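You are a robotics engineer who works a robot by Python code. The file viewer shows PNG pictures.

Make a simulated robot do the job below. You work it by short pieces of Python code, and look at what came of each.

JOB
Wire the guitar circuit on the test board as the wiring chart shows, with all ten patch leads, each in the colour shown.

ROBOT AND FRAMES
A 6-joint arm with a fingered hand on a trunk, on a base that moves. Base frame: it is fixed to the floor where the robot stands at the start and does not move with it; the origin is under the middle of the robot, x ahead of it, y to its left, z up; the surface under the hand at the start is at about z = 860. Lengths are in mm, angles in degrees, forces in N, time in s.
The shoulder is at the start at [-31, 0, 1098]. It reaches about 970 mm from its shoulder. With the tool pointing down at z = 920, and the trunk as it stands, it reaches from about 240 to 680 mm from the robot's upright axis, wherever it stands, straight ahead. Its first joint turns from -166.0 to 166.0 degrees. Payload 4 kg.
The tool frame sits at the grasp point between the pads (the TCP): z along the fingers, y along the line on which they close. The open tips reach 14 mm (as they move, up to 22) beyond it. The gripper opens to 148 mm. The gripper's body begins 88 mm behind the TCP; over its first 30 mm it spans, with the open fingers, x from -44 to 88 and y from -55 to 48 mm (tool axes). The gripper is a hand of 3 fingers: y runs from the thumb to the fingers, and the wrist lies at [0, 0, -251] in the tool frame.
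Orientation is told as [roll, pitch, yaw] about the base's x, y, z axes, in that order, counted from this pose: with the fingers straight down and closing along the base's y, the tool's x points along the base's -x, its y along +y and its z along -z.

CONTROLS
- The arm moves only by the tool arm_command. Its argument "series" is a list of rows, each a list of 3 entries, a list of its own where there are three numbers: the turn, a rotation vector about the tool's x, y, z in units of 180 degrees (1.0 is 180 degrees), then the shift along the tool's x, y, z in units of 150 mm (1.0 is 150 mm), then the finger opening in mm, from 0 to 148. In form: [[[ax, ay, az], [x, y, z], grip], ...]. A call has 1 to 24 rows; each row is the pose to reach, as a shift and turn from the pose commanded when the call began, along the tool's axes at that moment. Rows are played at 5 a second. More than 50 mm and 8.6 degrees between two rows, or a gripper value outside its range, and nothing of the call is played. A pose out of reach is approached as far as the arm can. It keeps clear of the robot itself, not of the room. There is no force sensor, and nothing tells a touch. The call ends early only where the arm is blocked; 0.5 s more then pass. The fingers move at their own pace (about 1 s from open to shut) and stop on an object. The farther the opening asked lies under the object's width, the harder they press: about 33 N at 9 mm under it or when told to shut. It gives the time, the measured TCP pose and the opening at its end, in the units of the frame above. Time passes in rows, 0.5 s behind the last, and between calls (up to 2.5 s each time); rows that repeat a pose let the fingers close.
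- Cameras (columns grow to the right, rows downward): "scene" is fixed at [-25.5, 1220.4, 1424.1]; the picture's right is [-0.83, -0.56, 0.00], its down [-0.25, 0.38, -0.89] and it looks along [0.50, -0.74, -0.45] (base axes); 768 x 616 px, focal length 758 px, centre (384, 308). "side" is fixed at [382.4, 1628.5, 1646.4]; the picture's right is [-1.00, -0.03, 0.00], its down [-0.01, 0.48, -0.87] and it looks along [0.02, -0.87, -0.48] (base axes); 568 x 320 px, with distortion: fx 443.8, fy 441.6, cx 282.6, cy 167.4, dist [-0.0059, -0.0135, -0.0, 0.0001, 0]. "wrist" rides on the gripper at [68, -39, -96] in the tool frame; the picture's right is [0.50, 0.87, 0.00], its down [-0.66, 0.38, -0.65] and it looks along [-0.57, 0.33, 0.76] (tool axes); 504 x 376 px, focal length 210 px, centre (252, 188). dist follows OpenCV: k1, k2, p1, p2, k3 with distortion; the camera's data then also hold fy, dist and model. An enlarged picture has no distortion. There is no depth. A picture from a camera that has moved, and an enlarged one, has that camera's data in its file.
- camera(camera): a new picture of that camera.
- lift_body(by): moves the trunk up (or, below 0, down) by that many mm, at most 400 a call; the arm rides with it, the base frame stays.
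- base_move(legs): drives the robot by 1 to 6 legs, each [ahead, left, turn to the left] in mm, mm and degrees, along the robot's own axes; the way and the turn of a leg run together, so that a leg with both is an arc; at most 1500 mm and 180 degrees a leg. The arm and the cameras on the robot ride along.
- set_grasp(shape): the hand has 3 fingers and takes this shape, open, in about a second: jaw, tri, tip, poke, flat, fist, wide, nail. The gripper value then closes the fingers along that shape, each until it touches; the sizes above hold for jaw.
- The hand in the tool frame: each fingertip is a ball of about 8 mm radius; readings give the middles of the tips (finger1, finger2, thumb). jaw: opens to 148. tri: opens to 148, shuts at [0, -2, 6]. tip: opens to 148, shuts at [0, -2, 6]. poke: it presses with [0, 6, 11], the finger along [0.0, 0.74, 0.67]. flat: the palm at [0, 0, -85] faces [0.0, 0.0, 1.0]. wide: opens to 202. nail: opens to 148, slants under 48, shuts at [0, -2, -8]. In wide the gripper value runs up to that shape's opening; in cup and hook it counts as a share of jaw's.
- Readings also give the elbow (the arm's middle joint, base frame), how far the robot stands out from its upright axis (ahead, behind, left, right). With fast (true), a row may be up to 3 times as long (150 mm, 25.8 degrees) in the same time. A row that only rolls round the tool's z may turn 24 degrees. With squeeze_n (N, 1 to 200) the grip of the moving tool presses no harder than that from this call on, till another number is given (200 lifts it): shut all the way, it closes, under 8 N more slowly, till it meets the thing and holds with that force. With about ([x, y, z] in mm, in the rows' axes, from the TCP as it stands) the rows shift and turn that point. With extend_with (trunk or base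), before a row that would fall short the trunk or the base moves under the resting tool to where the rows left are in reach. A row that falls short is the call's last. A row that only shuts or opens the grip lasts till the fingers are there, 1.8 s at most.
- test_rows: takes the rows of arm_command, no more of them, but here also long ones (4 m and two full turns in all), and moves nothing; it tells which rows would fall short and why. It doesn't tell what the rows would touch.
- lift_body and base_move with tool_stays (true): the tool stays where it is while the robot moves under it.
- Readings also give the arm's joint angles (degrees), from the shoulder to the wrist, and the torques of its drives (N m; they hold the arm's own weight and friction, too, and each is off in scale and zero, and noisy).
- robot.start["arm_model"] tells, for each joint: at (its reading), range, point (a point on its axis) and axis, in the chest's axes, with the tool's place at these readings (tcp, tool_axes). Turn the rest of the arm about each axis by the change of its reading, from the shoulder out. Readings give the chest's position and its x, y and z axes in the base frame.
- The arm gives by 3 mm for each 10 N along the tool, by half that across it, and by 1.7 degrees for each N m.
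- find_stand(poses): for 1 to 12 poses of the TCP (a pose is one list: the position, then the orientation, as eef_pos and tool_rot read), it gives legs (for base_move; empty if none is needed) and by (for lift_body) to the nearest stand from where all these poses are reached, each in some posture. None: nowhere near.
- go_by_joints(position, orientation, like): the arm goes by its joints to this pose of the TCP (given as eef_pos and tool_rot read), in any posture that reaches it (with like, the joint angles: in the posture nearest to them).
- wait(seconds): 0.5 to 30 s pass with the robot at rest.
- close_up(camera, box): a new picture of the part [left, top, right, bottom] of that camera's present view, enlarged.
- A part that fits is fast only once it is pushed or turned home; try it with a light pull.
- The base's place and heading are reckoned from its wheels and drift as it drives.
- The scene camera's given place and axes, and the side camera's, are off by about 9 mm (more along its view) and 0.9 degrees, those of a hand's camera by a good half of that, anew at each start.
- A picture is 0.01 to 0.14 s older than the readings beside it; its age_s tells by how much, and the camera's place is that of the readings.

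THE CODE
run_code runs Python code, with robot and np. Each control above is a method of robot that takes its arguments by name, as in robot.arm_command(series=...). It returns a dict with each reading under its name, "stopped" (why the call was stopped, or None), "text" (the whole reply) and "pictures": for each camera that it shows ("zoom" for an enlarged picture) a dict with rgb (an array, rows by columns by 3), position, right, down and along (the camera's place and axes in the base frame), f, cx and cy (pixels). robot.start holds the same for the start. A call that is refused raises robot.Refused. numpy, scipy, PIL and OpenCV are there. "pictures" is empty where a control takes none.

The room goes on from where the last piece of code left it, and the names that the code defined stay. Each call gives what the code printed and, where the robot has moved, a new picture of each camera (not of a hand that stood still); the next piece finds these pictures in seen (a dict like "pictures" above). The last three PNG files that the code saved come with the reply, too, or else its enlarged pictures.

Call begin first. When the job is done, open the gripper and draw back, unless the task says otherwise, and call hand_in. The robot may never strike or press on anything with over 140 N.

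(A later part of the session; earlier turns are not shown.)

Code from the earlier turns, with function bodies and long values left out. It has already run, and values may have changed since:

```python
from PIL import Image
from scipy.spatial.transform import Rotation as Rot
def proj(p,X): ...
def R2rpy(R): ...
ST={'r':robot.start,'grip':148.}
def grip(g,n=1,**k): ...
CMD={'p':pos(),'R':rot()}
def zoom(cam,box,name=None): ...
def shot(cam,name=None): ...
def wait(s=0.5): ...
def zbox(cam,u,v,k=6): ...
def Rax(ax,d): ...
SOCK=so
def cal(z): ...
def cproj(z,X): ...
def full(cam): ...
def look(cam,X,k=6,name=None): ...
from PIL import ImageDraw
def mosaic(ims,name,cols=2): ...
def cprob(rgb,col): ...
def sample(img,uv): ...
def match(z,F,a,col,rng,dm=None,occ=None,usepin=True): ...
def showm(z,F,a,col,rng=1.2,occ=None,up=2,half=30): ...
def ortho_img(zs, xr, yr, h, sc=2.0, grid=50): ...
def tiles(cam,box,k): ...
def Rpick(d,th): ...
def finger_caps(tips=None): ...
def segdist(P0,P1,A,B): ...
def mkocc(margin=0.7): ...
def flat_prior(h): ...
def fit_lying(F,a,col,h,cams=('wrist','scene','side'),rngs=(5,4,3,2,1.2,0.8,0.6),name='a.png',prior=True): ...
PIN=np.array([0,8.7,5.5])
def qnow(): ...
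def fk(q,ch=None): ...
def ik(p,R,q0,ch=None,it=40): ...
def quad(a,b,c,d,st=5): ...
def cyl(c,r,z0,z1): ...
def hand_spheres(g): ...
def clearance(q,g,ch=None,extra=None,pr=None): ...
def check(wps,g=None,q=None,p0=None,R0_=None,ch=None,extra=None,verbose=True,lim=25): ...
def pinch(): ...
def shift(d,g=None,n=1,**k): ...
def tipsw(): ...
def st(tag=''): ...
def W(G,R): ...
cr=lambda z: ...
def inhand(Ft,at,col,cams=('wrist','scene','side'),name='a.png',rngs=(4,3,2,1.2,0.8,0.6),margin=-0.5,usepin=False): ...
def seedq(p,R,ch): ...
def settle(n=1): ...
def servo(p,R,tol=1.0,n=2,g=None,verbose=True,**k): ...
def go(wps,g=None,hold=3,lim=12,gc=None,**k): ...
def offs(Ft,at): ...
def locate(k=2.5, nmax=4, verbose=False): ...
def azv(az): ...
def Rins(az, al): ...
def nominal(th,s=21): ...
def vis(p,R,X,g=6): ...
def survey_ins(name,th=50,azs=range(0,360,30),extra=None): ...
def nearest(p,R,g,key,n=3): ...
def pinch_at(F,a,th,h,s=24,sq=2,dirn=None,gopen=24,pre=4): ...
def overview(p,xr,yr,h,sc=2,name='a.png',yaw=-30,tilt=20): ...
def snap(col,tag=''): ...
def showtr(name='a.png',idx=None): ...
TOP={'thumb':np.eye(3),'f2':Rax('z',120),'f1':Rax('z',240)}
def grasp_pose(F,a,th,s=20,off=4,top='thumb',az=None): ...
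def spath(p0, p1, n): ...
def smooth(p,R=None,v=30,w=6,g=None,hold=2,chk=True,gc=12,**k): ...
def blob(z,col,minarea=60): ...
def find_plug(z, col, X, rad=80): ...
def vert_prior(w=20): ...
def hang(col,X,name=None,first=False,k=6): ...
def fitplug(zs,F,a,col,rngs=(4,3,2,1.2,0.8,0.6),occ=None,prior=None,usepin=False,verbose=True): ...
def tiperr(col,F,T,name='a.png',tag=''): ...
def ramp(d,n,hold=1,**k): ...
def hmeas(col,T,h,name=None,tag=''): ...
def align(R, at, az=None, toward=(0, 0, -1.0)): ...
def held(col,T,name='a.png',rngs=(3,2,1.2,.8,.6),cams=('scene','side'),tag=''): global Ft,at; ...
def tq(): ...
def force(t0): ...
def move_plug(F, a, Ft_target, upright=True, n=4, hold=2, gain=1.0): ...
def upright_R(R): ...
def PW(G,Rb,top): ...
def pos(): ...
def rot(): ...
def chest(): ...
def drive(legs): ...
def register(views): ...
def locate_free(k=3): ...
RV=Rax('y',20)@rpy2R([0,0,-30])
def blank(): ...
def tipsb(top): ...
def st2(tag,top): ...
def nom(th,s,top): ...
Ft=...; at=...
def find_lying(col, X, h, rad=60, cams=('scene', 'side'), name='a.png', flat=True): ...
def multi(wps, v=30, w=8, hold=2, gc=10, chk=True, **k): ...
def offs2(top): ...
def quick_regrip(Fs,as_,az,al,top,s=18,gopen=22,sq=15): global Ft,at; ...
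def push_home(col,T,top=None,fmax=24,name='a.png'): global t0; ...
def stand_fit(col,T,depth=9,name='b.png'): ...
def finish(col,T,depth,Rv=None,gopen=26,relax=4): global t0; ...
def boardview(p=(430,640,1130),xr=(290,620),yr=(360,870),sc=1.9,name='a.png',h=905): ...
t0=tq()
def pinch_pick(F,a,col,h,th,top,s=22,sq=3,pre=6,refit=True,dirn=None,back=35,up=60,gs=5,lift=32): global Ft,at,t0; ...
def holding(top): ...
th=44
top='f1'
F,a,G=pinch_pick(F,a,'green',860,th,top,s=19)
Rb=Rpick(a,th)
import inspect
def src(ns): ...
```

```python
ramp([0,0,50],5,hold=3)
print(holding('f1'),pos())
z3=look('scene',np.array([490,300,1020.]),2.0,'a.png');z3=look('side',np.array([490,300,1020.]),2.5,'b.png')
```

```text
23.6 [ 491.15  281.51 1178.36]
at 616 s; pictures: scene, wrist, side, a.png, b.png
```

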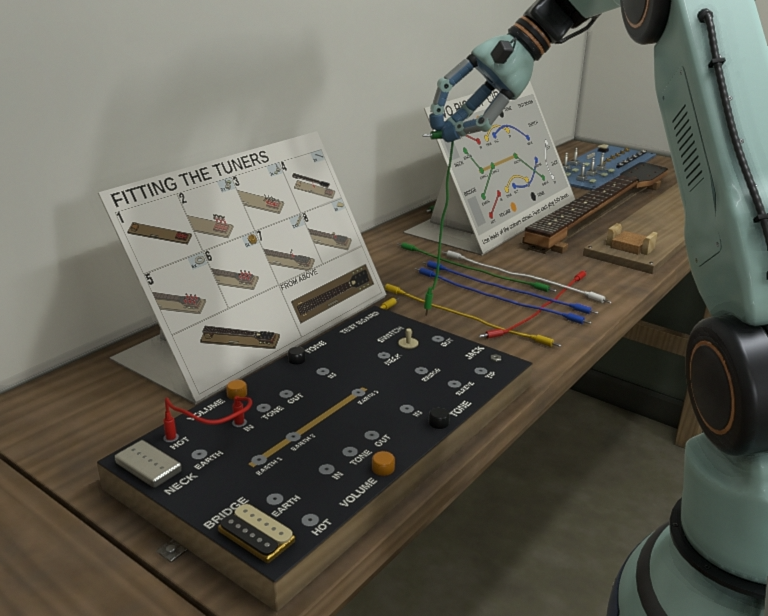

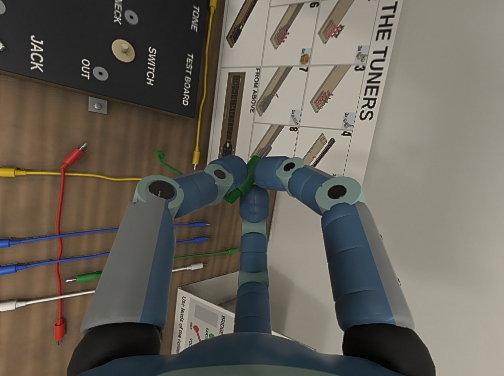

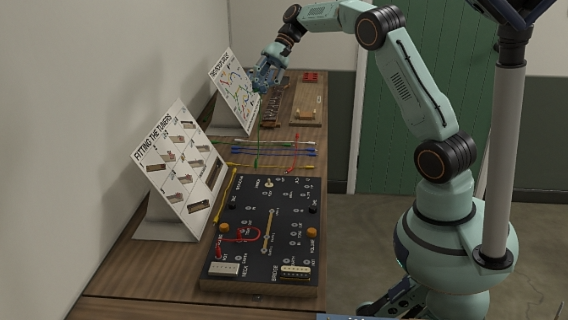

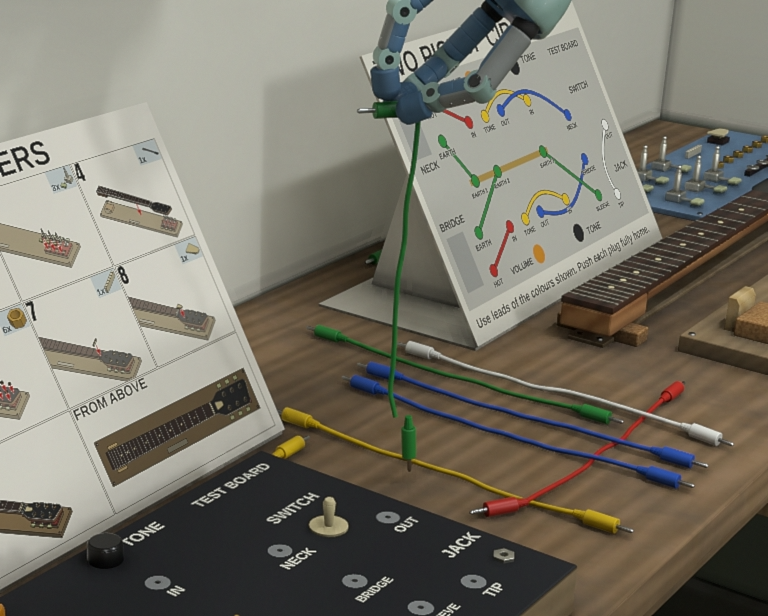

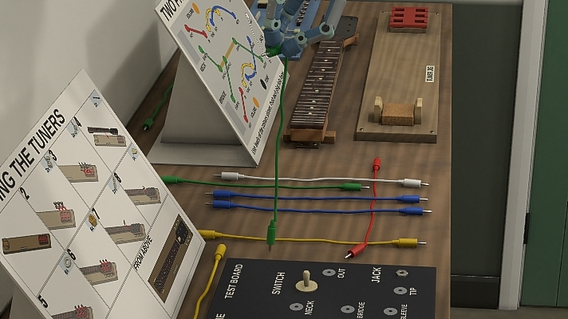

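```python
wait(2)
zs=[look('scene',np.array([478,275,920.]),6),look('side',np.array([478,275,920.]),6)]
wait(0.5)
zs+=[look('scene',np.array([478,275,920.]),6),look('side',np.array([478,275,920.]),6)]
mosaic([Image.fromarray(z['rgb']).resize((560,400)) for z in zs],'a.png',2)
print(ST['r']['t'])
```

```text
620.8
at 621 s; pictures: scene, wrist, side, a.png
```

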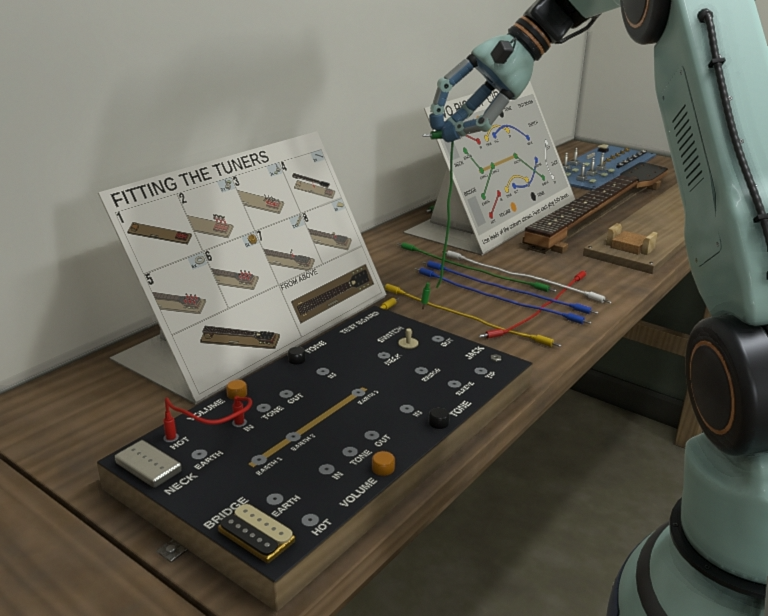

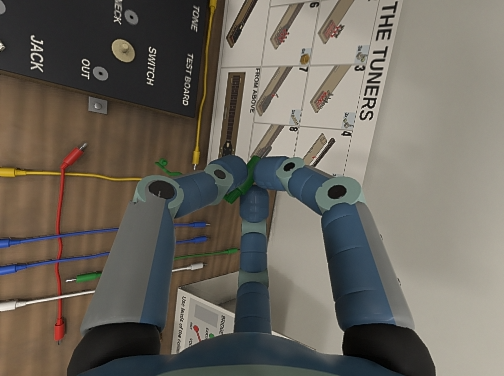

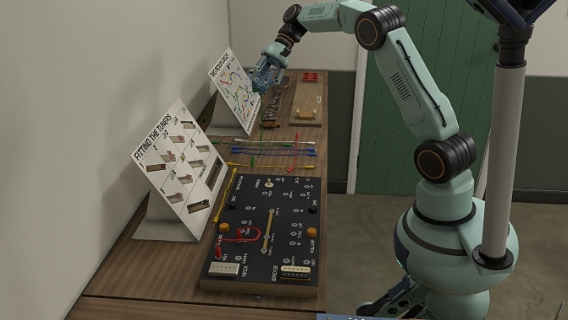

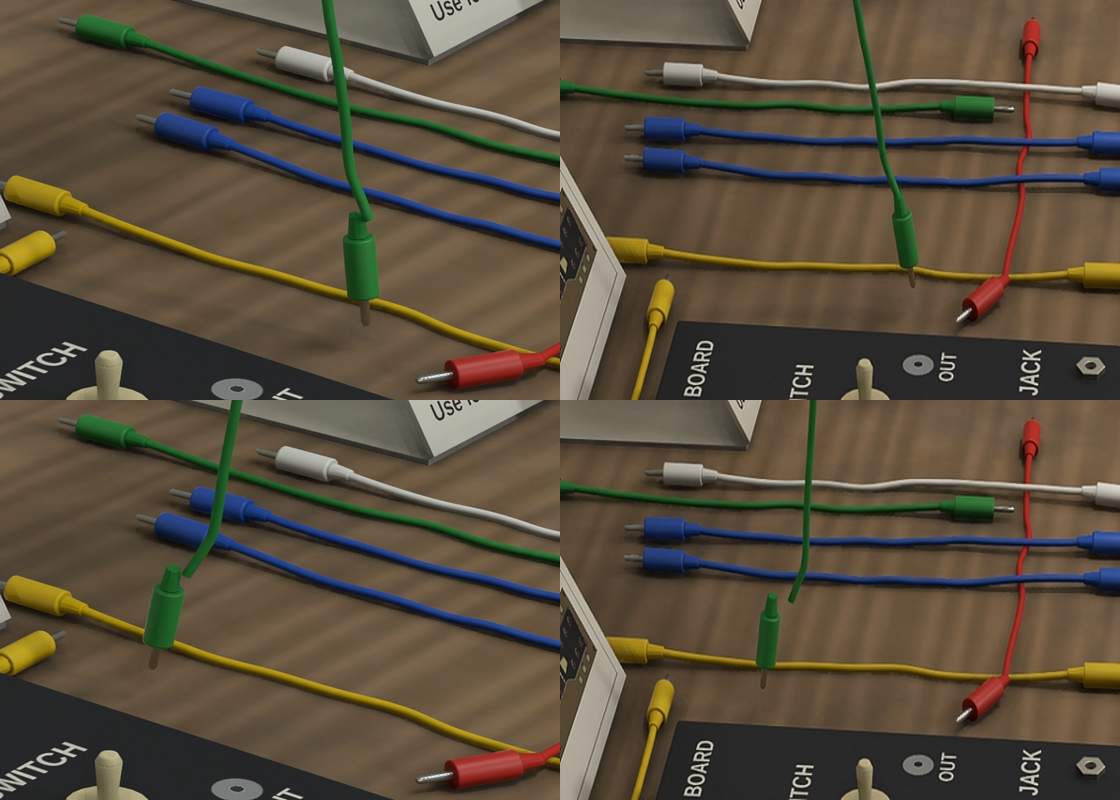

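```python
P0=pos()
zs=[look('scene',P0+[0,0,-25],6),look('side',P0+[0,0,-25],6),look('scene',np.array([530,745,940.]),4),look('side',np.array([530,745,940.]),6)]
mosaic([Image.fromarray(z['rgb']).resize((700,int(700*z['rgb'].shape[0]/z['rgb'].shape[1]))) for z in zs],'a.png',2)
z=zoom('wrist',zbox('wrist',250,176,4),'b.png')
```

```text
at 625 s; pictures: a.png, b.png
```

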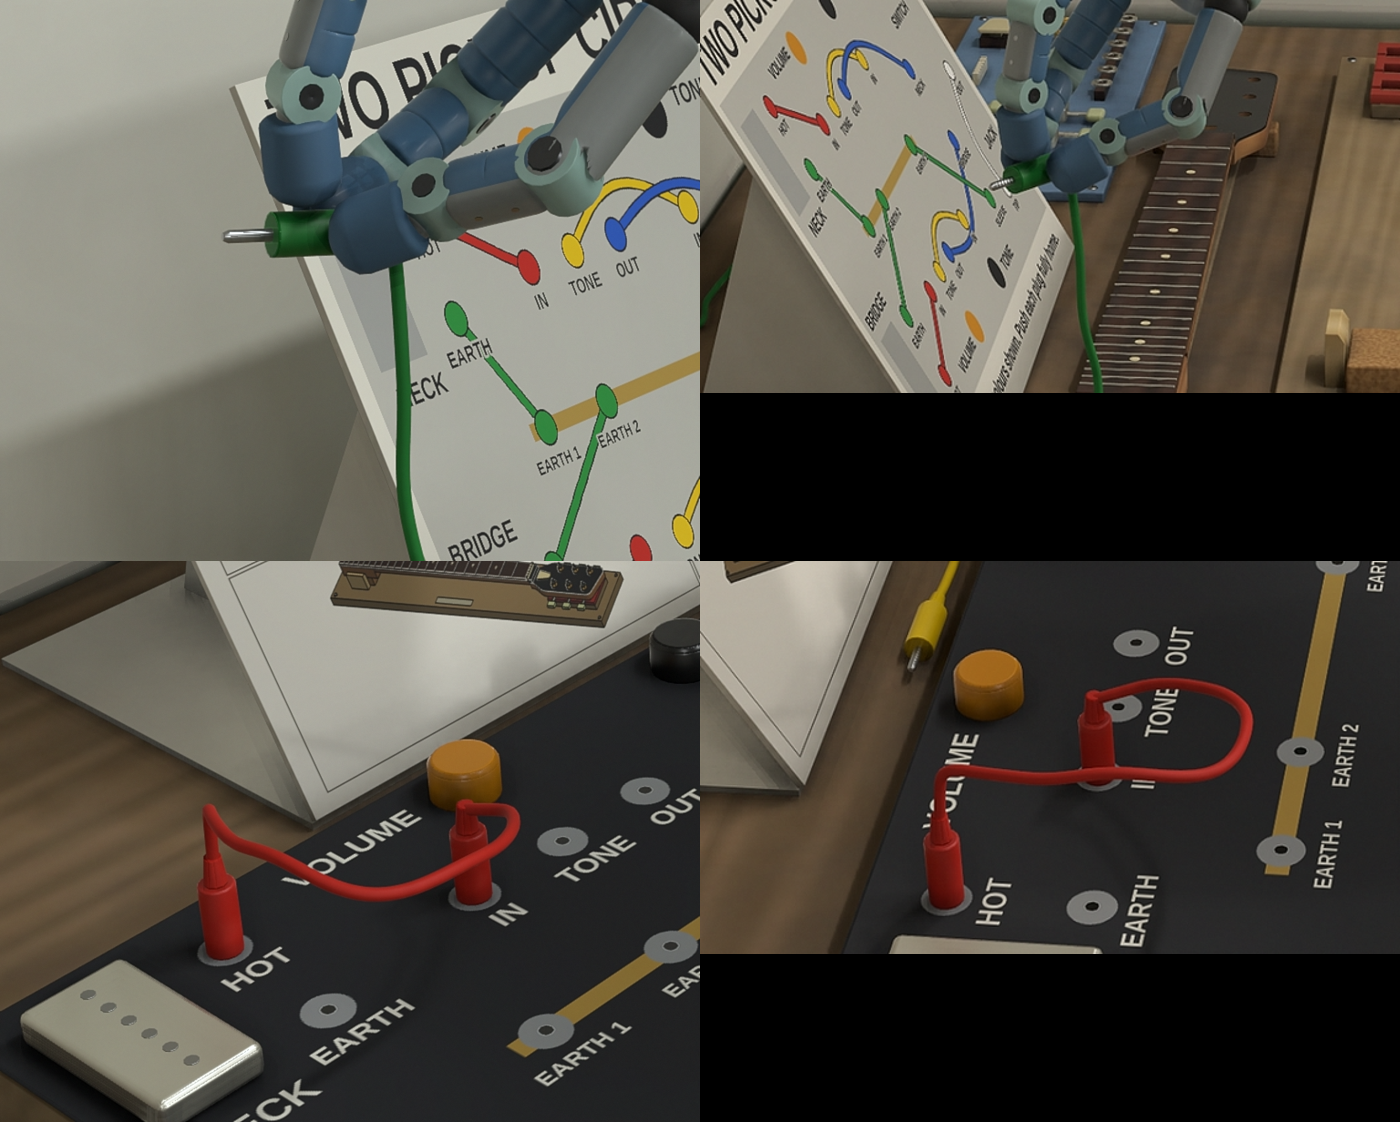

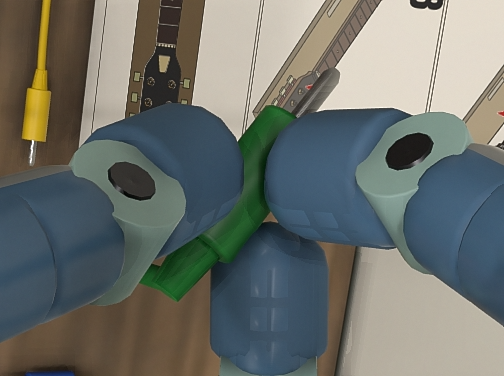

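```python
def boxviews(xr,yr,zr,ks={'scene':3,'side':4}):
    C=np.array([[x,y,z] for x in xr for y in yr for z in zr],float);out={}
    for c,k in ks.items():
        uv=np.array([cproj(full(c),X) for X in C]);W_,H_={'scene':(768,616),'side':(568,320),'wrist':(504,376)}[c]
        b=[max(0,uv[:,0].min()),max(0,uv[:,1].min()),min(W_,uv[:,0].max()),min(H_,uv[:,1].max())]
        out[c]=tiles(c,b,k)
    return out
def mprob(zs,col,X):
    out=np.zeros(len(X))
    for z in zs:
        if 'pr'+col not in z: z['pr'+col]=cprob(z['rgb'],col)
        uv=proj(z,X);H,W_=z['rgb'].shape[:2];ok=(uv[:,0]>1)&(uv[:,0]<W_-1)&(uv[:,1]>1)&(uv[:,1]<H-1)
        out[ok]=np.maximum(out[ok],sample(z['pr'+col],uv[ok]))
    return out
COLRGB={'red':(255,60,60),'green':(40,220,60),'blue':(90,130,255),'yellow':(250,230,40),'white':(255,255,255)}
def carve(cols,xr=(280,610),yr=(360,880),zr=(901,985),st=2,V=None,name='a.png',sc=2):
    V=boxviews(xr,yr,zr) if V is None else V
    X=np.stack(np.meshgrid(np.arange(*xr,st),np.arange(*yr,st),np.arange(*zr,st),indexing='ij'),-1).reshape(-1,3).astype(float);res={}
    for col in cols:
        Y=X
        for c in V: Y=Y[mprob(V[c],col,Y)>.6]
        res[col]=Y
    if name:
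        im=Image.new('RGB',(int((yr[1]-yr[0])*sc),int((xr[1]-xr[0])*sc)),(25,25,30));d=ImageDraw.Draw(im);f=lambda p:((yr[1]-p[1])*sc,(xr[1]-p[0])*sc)
        for n,s in SOCK.items():
            u,v=f(s);d.ellipse([u-8*sc,v-8*sc,u+8*sc,v+8*sc],outline=(160,160,160));d.text((u-20,v+8*sc),n,fill=(200,200,200))
        for kx in[(561,665),(558,554),(329,679),(323,568),(455,427)]:
            u,v=f(kx);d.ellipse([u-12*sc,v-12*sc,u+12*sc,v+12*sc],outline=(255,150,0))
        d.polygon([f(p) for p in[(289,374),(318,870),(598,851),(562,356)]],outline=(120,120,120))
        for x in range(300,int(xr[1]),50): d.text((2,f((x,0))[1]-5),str(x),fill=(255,255,0))
        for y in range(int(np.ceil(yr[0]/50))*50,int(yr[1]),50): d.text((f((0,y))[0]-8,2),str(y),fill=(255,255,0))
        for col,Y in res.items():
            for p in Y[np.argsort(Y[:,2])]:
                u,v=f(p);k=0.35+0.65*min(1,(p[2]-900)/60);d.rectangle([u-sc,v-sc,u+sc,v+sc],fill=tuple(int(k*t) for t in COLRGB[col]))
            done=[]
            for p in Y[::3]:
                if all(np.linalg.norm(p[:2]-q)>28 for q in done):
                    nb=Y[np.linalg.norm(Y[:,:2]-p[:2],axis=1)<3];done.append(p[:2]);d.text(f(p+[8,-4,0]),'%d'%(np.median(nb[:,2])-900),fill=COLRGB[col])
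        im.save(name)
    return res,V
res,V=carve(['red'])
print(len(res['red']))
```

```text
5021
at 627 s; pictures: a.png
```

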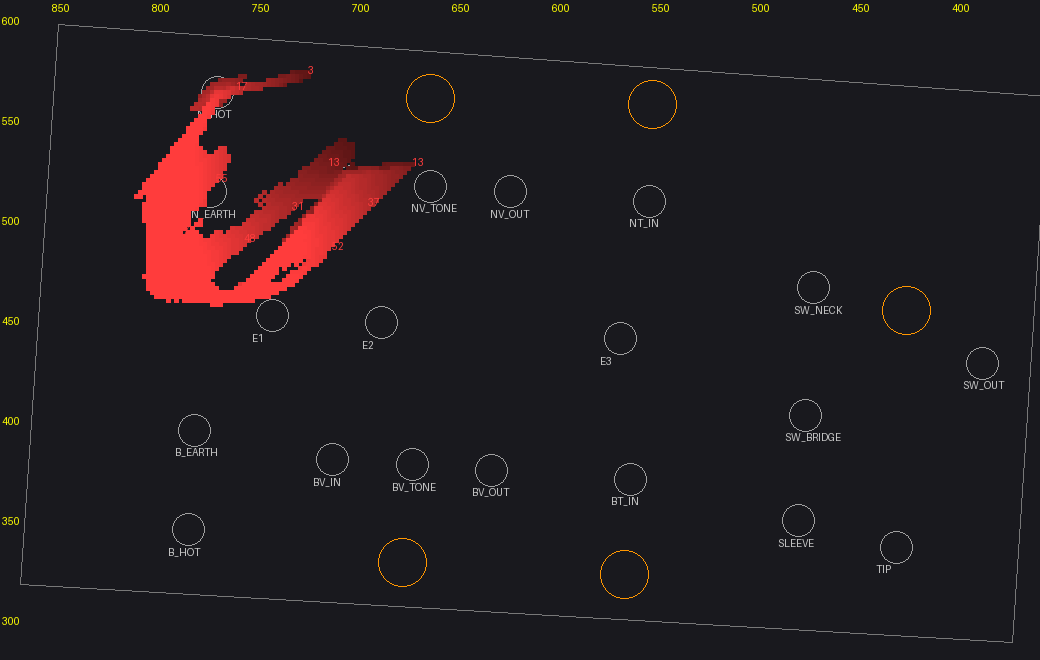

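```python
Ft,at,info=inhand(Ft,at,'green',name='a.png')
a=rot()@at;print('a',a,'F',pos()+rot()@Ft,'relief end',pos()+rot()@(Ft-36*at));offs2('f1')
def HW(H,R,back=36): return (np.array(H,float)-R@(Ft-back*at),R)
Rv0=upright_R(rot());a_v=Rv0@at;az0=np.degrees(np.arctan2(a_v[1],a_v[0]));print('az0',az0)
Ri=align(rot(),at,60)
for dy in [(-120-az0),(-120-az0)+360]:
    wps=[HW([480,272,1255],rot()),HW([460,350,1255],Rv0)]+[HW([460-75*u,350+310*u,1255],Rax('z',dy*u)@Rv0) for u in(1/3,2/3,1)]+[HW([385,660,1255],Ri),HW([400,790,1060],Ri),HW([514,775,970],Ri)]
    print(dy);check(wps,g=10)
```

```text
in hand F [ 7.89  2.69 24.08] a [0.69 0.27 0.68] centre [-1.05 -0.76 15.3 ] [[2, 0, 0, 0], [19, 8, 0, 0], [23, 8, 0, 0]] 0.09
a [0.61 0.79 0.03] F [ 505.79  298.81 1166.84] relief end [ 483.8   270.32 1165.89]
  gap 11.1 pinch s -23.0 off 3.9 top s -12.5 dist 16.5 angle 47.5 [[-0.5, -10.3, 3.5], [13.0, 5.7, 6.2], [-10.6, 6.0, 5.2]]
az0 54.63178008061433
-174.63178008061433
0 q [ 55.  27.  55.  51.  98. -34.]  {}
1 q [ 30.  18.  55.   4.  99. -14.]  {}
2 q [21.  8. 69.  3. 94. 53.]  {}
3 q [  9.  -1.  81.   1.  91. 123.]  {}
4 q [ -8.  -7.  89.  -1.  90. 198.] {'j6'} {}
5 q [ 24. -18. 116.  53.  74. 151.] {'j6'} {}
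6 q [ -4.  -3. 137.  82.  37. 125.]  {}
7 q [ -1.  21. 119.  89.  39. 113.]  {}
185.36821991938567
0 q [ 55.  27.  55.  51.  98. -34.]  {}
1 q [ 30.  18.  55.   4.  99. -14.]  {}
2 q [ 19.   3.  76.   3.  92. -65.]  {}
3 q [   7.   -5.   87.    1.   90. -115.]  {}
4 q [  -8.   -7.   89.   -1.   90. -162.]  {}
5 q [  24.  -18.  116.   53.   74. -209.] {'j6'} {}
6 q [  -4.   -3.  137.   82.   37. -235.] {'j6'} {}
7 q [  -1.   21.  119.   89.   39. -247.] {'j6'} {}
at 630 s; pictures: a.png
```

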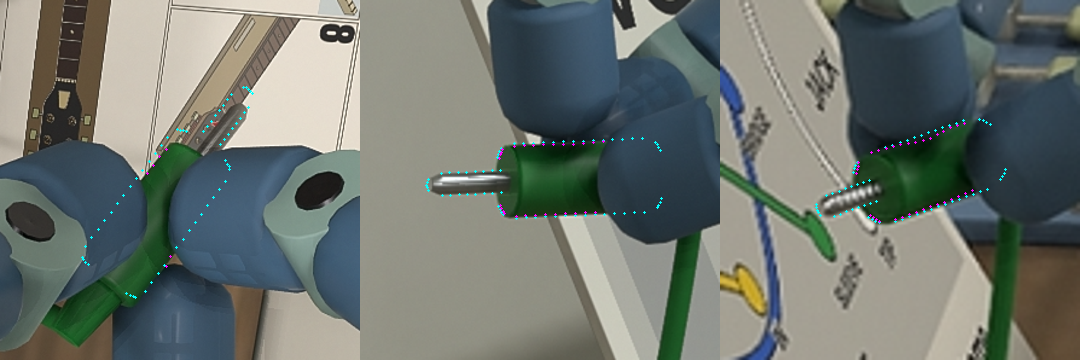

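```python
wps=[HW([482,272,1250],rot()),HW([460,350,1255],Rv0),HW([435,450,1255],Rax('z',-50)@Rv0),HW([410,550,1255],Rax('z',-100)@Rv0),HW([385,650,1250],Ri)]
ok,c,q=check(wps,g=10)
if ok:
    multi(wps,v=20,w=6,hold=2)
    print(holding('f1'));offs2('f1')
    look('scene',np.array([385,650,1100.]),1.6,'a.png')
```

```text
0 q [ 55.  27.  55.  51.  98. -34.]  {}
1 q [ 30.  18.  55.   4.  99. -14.]  {}
2 q [21.  8. 69.  3. 94. 45.]  {}
3 q [ 10.  -0.  80.   2.  91. 106.]  {}
4 q [ 26. -17. 116.  54.  75. 149.]  {}
at [ 377.57  641.17 1235.96] [-21.8 -43.6  90.3] err [-1.07  1.51 -0.44] 0.28 gap 9.9
23.2
  gap 9.9 pinch s -23.1 off 3.9 top s -12.5 dist 16.5 angle 47.5 [[-0.5, -10.3, 3.5], [12.6, 5.6, 5.7], [-10.6, 6.5, 5.5]]
at 643 s; pictures: scene, wrist, side, a.png
```

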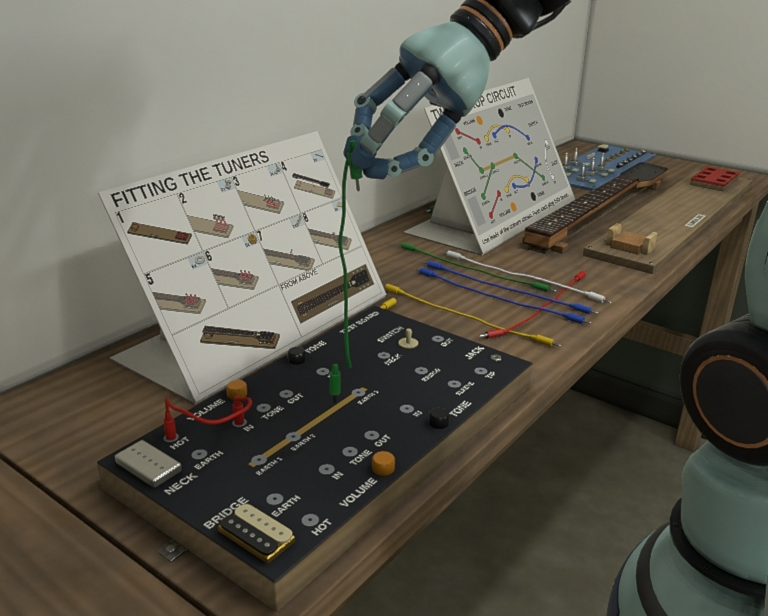

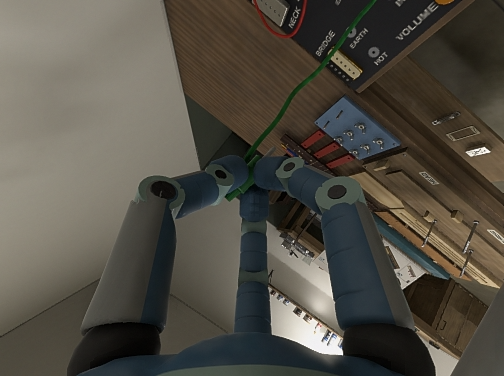

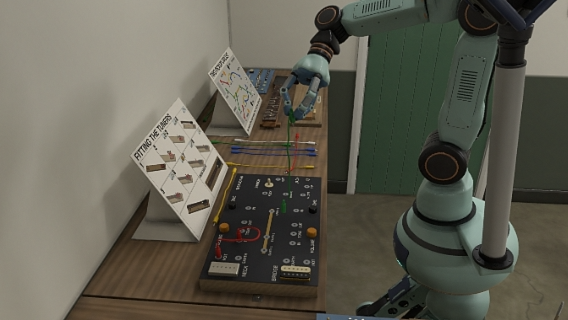

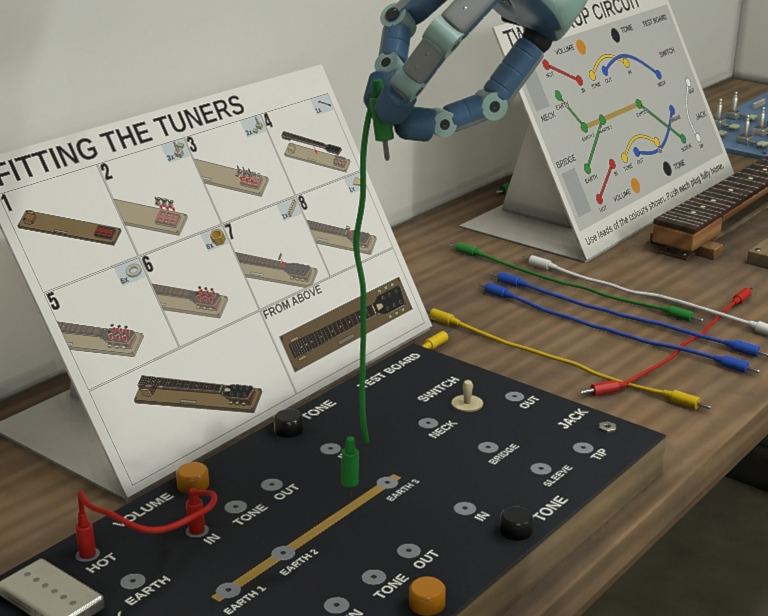

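```python
multi([HW([390,650,1192],Ri)],v=20,hold=5,verbose=False)
z1=look('scene',np.array([385,655,930.]),4);z2=look('side',np.array([385,655,930.]),5)
multi([HW([390,700,1175],Ri),HW([392,735,1140],Ri)],v=15,hold=3,verbose=False)
z3=look('scene',np.array([385,675,930.]),4);z4=look('side',np.array([385,675,930.]),5)
mosaic([Image.fromarray(z['rgb']).resize((560,400)) for z in (z1,z2,z3,z4)],'a.png',2);print(holding('f1'))
```

```text
16.8
at 650 s; pictures: scene, wrist, side, a.png
```

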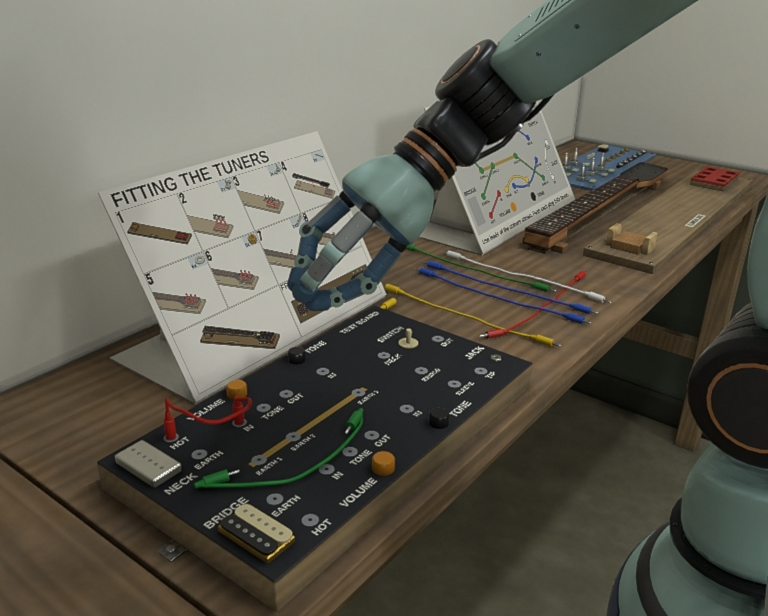

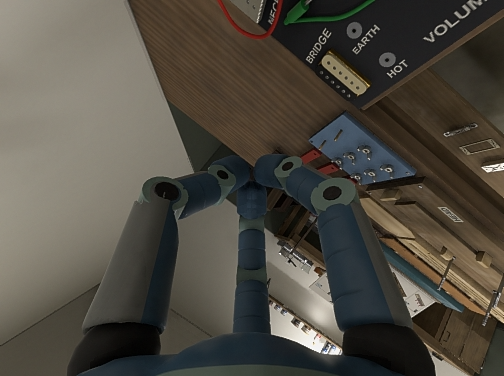

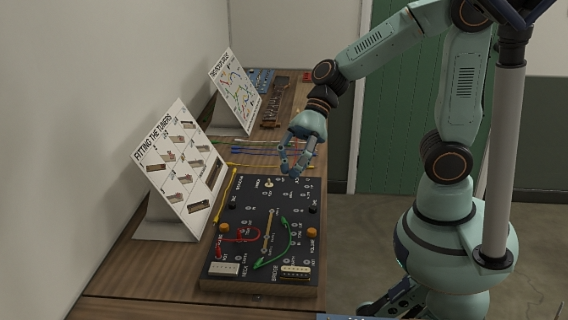

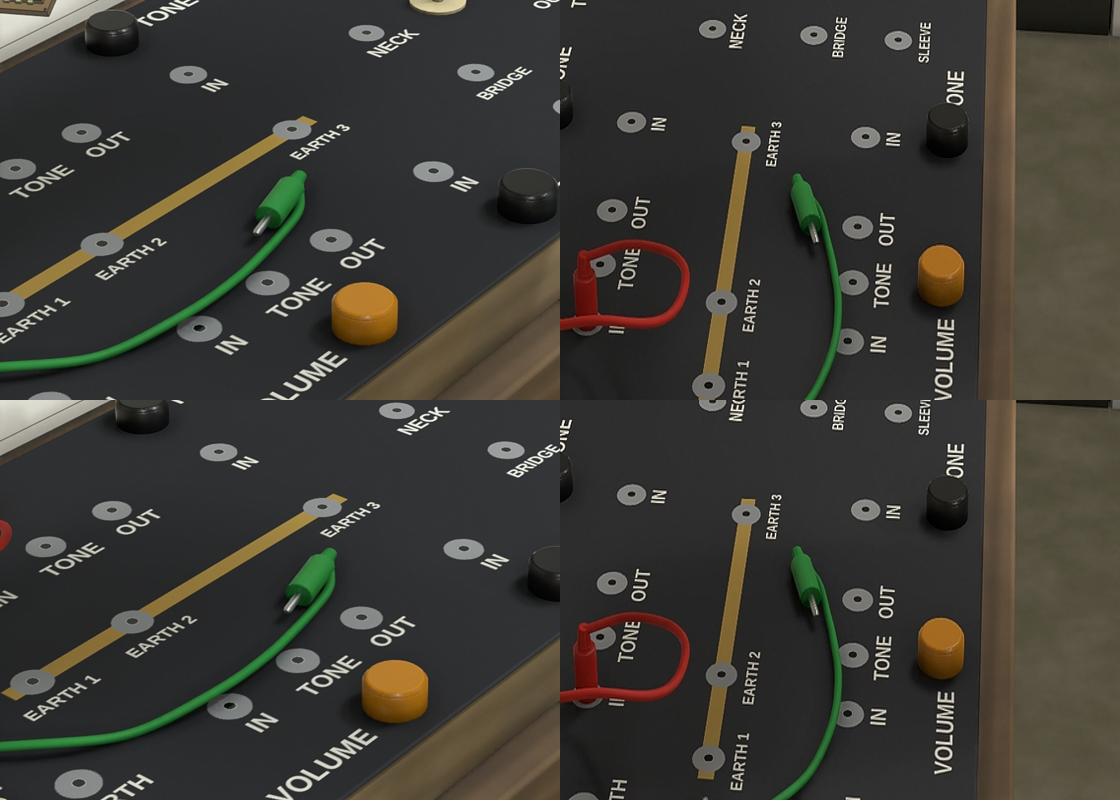

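```python
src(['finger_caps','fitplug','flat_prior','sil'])
print(RV.round(2),R2rpy(RV))
im=boardview((430,660,1110),xr=(300,600),yr=(540,870),sc=3,name='a.png')
```

```text
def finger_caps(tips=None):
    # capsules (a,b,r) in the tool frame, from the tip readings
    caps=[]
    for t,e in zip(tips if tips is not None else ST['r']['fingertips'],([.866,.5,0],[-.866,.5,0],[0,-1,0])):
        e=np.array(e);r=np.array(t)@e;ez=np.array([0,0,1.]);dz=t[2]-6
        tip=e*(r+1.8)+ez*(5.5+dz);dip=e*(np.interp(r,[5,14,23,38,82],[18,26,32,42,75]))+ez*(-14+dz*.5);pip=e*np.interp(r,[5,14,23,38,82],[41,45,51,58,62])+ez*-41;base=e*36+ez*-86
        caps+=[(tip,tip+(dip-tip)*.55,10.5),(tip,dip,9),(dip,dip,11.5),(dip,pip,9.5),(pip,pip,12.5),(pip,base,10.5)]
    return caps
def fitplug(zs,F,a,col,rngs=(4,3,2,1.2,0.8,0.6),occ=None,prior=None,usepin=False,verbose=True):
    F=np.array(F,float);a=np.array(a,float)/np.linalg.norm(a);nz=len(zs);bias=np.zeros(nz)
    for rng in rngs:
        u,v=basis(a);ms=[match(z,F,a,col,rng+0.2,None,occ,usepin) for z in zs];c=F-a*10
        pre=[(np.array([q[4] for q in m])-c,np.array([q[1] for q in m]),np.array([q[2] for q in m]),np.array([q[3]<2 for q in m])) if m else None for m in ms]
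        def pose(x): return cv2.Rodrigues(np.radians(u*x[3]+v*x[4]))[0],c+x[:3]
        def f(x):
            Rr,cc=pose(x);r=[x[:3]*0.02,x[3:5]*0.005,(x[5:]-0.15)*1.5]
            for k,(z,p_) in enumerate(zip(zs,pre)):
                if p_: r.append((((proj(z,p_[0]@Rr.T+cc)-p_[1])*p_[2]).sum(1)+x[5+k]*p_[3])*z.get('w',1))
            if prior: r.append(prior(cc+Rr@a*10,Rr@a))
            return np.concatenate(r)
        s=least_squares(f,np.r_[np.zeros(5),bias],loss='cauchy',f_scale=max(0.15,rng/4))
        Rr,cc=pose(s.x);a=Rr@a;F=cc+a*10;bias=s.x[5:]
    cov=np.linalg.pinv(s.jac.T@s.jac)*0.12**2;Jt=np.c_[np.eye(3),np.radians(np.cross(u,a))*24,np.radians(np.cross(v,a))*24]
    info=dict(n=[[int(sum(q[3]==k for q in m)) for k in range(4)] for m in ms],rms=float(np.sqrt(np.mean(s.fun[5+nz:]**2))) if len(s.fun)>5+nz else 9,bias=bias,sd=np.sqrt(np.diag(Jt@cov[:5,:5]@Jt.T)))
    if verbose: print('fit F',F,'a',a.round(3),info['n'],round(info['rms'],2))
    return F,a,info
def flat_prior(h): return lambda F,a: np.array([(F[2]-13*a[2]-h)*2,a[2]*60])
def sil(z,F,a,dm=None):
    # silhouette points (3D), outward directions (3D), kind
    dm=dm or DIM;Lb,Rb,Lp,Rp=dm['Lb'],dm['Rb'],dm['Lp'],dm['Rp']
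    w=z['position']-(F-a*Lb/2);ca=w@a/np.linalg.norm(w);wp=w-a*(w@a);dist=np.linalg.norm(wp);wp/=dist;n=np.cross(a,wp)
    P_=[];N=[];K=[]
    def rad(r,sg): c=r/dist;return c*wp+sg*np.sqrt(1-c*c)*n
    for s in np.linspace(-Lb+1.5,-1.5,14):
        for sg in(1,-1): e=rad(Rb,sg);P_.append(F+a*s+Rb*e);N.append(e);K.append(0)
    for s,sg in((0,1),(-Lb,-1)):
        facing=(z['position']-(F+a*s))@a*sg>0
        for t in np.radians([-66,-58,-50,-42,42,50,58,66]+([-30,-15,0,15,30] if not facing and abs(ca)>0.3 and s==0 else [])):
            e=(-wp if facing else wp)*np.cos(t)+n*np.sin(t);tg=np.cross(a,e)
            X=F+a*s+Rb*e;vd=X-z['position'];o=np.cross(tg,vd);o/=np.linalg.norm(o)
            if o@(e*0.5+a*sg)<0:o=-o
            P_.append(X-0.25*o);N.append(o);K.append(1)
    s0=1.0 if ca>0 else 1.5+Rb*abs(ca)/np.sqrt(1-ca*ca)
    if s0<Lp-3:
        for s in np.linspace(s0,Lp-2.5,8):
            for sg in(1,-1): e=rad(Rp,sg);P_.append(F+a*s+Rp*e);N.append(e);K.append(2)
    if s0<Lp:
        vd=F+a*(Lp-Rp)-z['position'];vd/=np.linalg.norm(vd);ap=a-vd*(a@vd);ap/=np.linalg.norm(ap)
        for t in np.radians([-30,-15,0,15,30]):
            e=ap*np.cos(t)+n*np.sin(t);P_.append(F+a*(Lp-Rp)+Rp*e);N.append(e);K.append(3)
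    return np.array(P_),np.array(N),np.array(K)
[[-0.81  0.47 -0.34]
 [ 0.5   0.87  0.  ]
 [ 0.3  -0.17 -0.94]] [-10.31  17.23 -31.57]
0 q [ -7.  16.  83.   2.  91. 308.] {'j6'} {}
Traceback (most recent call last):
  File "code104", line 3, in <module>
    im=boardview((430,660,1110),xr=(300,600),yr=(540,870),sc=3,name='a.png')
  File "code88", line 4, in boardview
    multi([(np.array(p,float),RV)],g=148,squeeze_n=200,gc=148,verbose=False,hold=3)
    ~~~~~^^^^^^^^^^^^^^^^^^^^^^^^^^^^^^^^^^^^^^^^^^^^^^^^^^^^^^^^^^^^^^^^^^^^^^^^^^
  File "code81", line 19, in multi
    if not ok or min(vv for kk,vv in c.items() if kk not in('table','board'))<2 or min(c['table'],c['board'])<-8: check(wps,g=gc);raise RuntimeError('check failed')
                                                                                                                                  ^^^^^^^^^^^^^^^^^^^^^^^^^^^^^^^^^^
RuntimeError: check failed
at 650 s; pictures: none, as the robot has not moved
```

```python
def twist_path(p0,R0,p1,R1,k=0,via=None,n=None):
    Rs=align(R0,np.array([0,0,1.]),toward=R1[:,2]);sw=Rot.from_matrix(Rs@R0.T).as_rotvec();M=Rs.T@R1;psi=np.degrees(np.arctan2(M[1,0],M[0,0]))+360*k
    P_=np.array([p0]+list(via or [])+[p1],float);L=np.r_[0,np.cumsum(np.linalg.norm(np.diff(P_,axis=0),axis=1)+1e-6)];L/=L[-1]
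    us=sorted(set(np.round(np.r_[np.linspace(0,1,max(2,int(abs(psi)/40)+2))[1:],L[1:]],5)))
    return [(np.array([np.interp(u,L,P_[:,i]) for i in range(3)]),Rot.from_rotvec(sw*u).as_matrix()@R0@Rax('z',psi*u)) for u in us],psi
def plan_to(p,R,g=40,via=None):
    opts=sorted([twist_path(CMD['p'],CMD['R'],np.array(p,float),R,k,via) for k in(0,1,-1)],key=lambda t:abs(t[1]))
    for wps,psi in opts:
        if abs(psi)>350: continue
        ok,c,q=check(wps,g=g,verbose=False)
        if ok and min(vv for kk,vv in c.items() if kk not in('table','board'))>=2 and min(c['table'],c['board'])>=-8: return wps
    for wps,psi in opts[:2]: print('psi',psi);check(wps,g=g)
    raise RuntimeError('no way')
def travel(p,R,g=None,via=None,v=40,w=8,hold=3,gc=None,**k):
    gc=gc if gc is not None else (ST['grip'] if g is None else g)
    return multi(plan_to(p,R,gc,via),g=g,v=v,w=w,hold=hold,chk=False,verbose=False,**k)
def boardview(p=(430,640,1130),xr=(290,620),yr=(360,870),sc=1.9,name='a.png',h=905,via=None):
    travel(p,RV,g=148,squeeze_n=200,via=via)
    zs=tiles('wrist',[100,0,420,245],3);im=ortho_img(zs,xr,yr,h,sc)
    if name: im.save(name)
    return im
im=boardview((430,680,1110),xr=(300,600),yr=(540,870),sc=3,name='a.png')
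```

```text
at 658 s; pictures: scene, wrist, side, a.png
```

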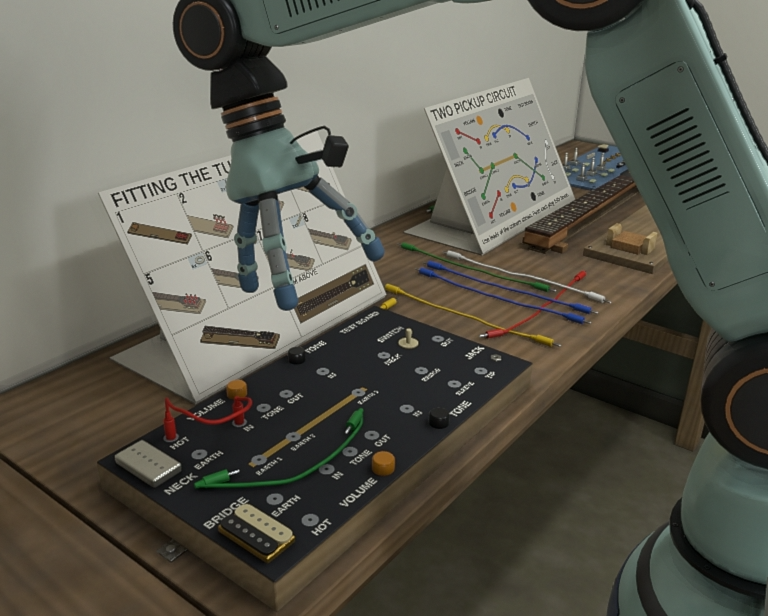

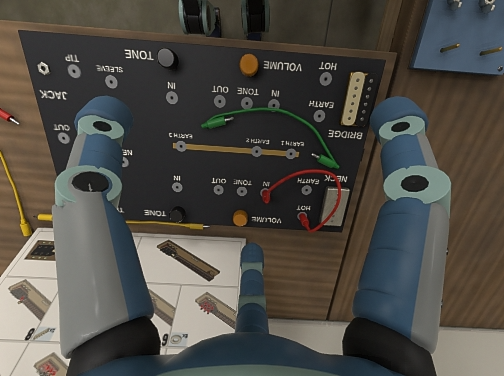

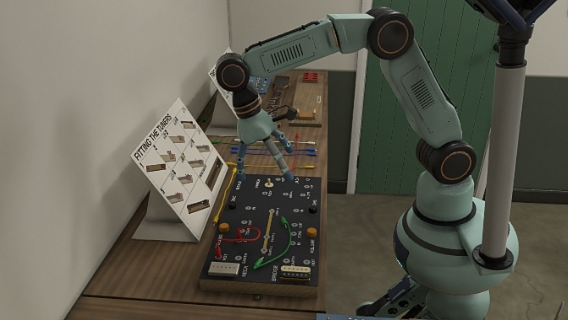

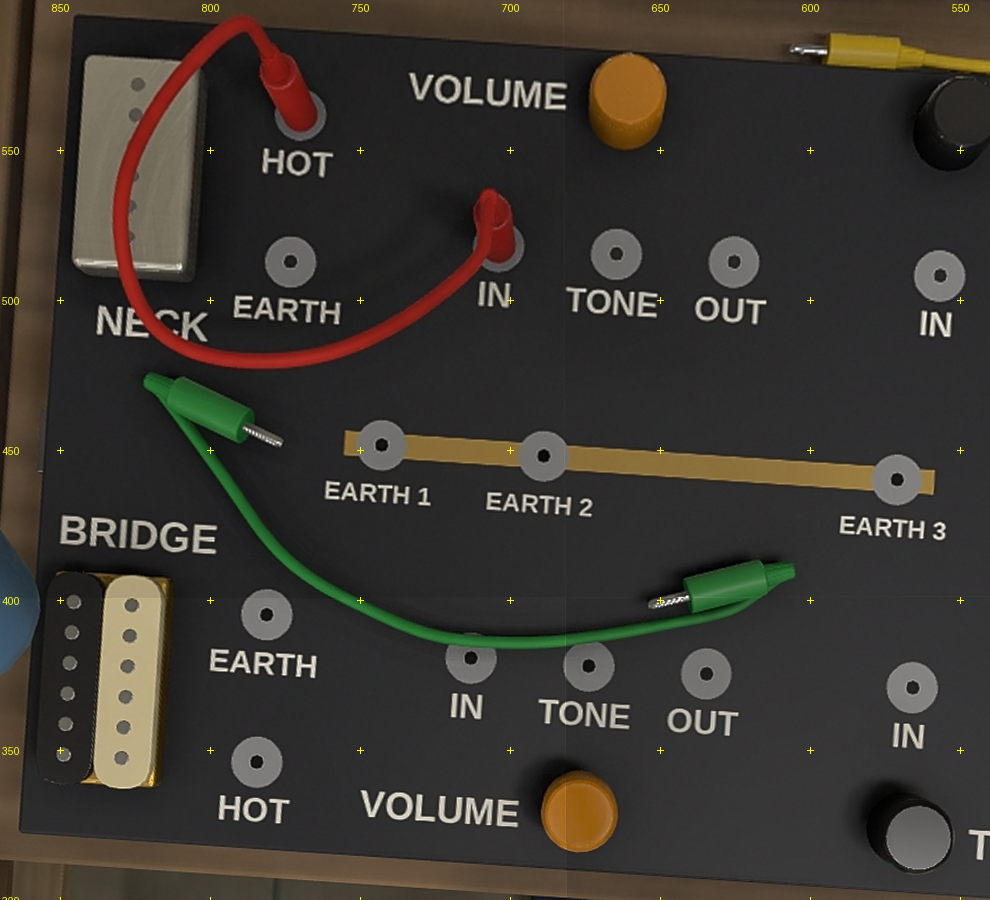

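```python
HB=899.9
F,a,info=fit_lying([402,641,HB+6],azv(103),'green',HB+6,name='b.png')
print(np.degrees(np.arctan2(a[1],a[0])))
def lever_pose(F,a,h,top,g=32,ut=12.5,dh=4.5,up=0):
    r=8+g/2;th=np.degrees(np.arcsin(dh/(1.5*r)));Rb=Rpick(a,th);d=np.r_[a[:2],0]/np.linalg.norm(a[:2])
    T=np.r_[F[:2],h+8+dh+up]+d*ut
    return T-Rb@[0,-r,6],Rb@TOP[top]
for top in('thumb','f1'):
    p,R=lever_pose(F,a,HB,top,up=45)
    try:
        wps=plan_to(p,R,40);ok,c,q=check(wps,g=40,verbose=False);print(top,q.round(0))
        G=F-a*18;G[2]=HB+8;Rb=Rpick(a,45)
        check([lever_pose(F,a,HB,top),(G-Rb@[0,7.5,6],Rb@TOP[top])],g=20,q=q,p0=p,R0_=R)
    except RuntimeError as e: print(top,e)
```

```text
fit F [401.25 640.99 905.29] a [-0.24  0.97 -0.01] [[10, 13, 0, 0], [19, 16, 0, 0], [18, 12, 0, 0]] 0.23
103.63254378924117
thumb [  0.  11. 117.  10.  45.  70.]
0 q [  0.  16. 119.  11.  38.  68.]  {'board': -1}
1 q [ 18.  30. 109.  44.  68.  29.]  {'board': -3}
f1 [  0.  11. 117.  10.  45. -50.]
0 q [  0.  16. 119.  11.  38. -52.]  {'board': -1}
1 q [ 18.  30. 109.  44.  68. -91.]  {'board': -3}
at 658 s; pictures: b.png
```

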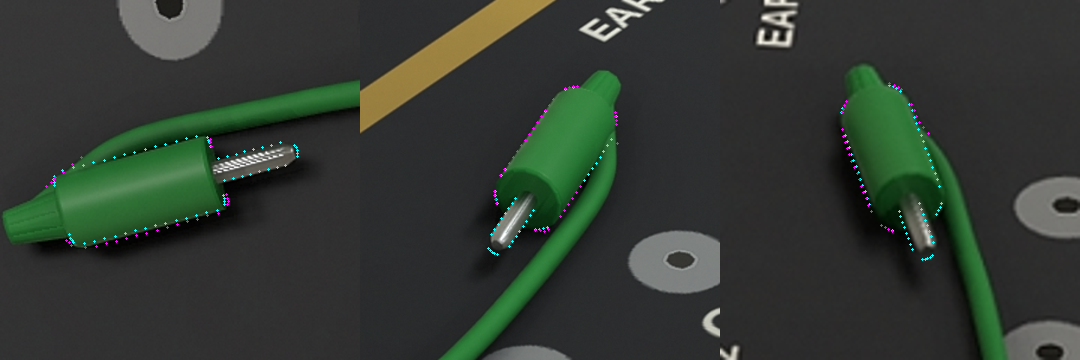

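```python
top='thumb'
p,R=lever_pose(F,a,HB,top,up=40)
travel(p,R,g=50,via=[p+[0,0,60]],squeeze_n=200)
F1,a1,info=fit_lying(F,a,'green',HB+6,cams=['wrist'],name='b.png')
if np.sum(info['n'])>=20 and np.linalg.norm(F1-F)<4: F,a=F1,a1
p,R=lever_pose(F,a,HB,top,up=9)
multi([(p,R)],g=32,gc=32,v=20,verbose=False,hold=3);servo(p,R,tol=0.9);t0=tq();print(tipsb(top))
def tipsw(): return pos()+np.array(ST['r']['fingertips'])@rot().T
def pics(X,name='a.png',k=6,wk=3):
    zs=[look('wrist',X,wk),look('scene',X,k),look('side',X,k)]
    ims=[]
    for z in zs:
        im=Image.fromarray(z['rgb']);w,h=im.size;m=min(w,h) if z['cam']!='scene' else 400;ims.append(im.crop(((w-m)//2,(h-m)//2,(w+m)//2,(h+m)//2)).resize((400,400),Image.BICUBIC))
    if name: mosaic(ims,name,3)
    return ims
i1=pics(F-a*5,None)
ramp([0,0,-12],3,hold=2);print(force(t0),(tipsw()-[0,0,HB]).round(1))
i2=pics(F-a*5,None);mosaic(i1+i2,'a.png',3)
```

```text
fit F [400.75 641.68 905.9 ] a [-0.25  0.97  0.  ] [[19, 12, 0, 0]] 0.11
servo err [-1.14  0.79 -0.3 ] 0.32
[[21.0, 12.5, 6.7], [-21.1, 11.2, 5.8], [0.1, -24.0, 6.5]]
[ 0.61 -0.54 10.88] [[424.7 622.8   8.5]
 [384.7 613.2   9.2]
 [396.5 652.4  12.9]]
at 667 s; pictures: scene, wrist, side, b.png, a.png
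```

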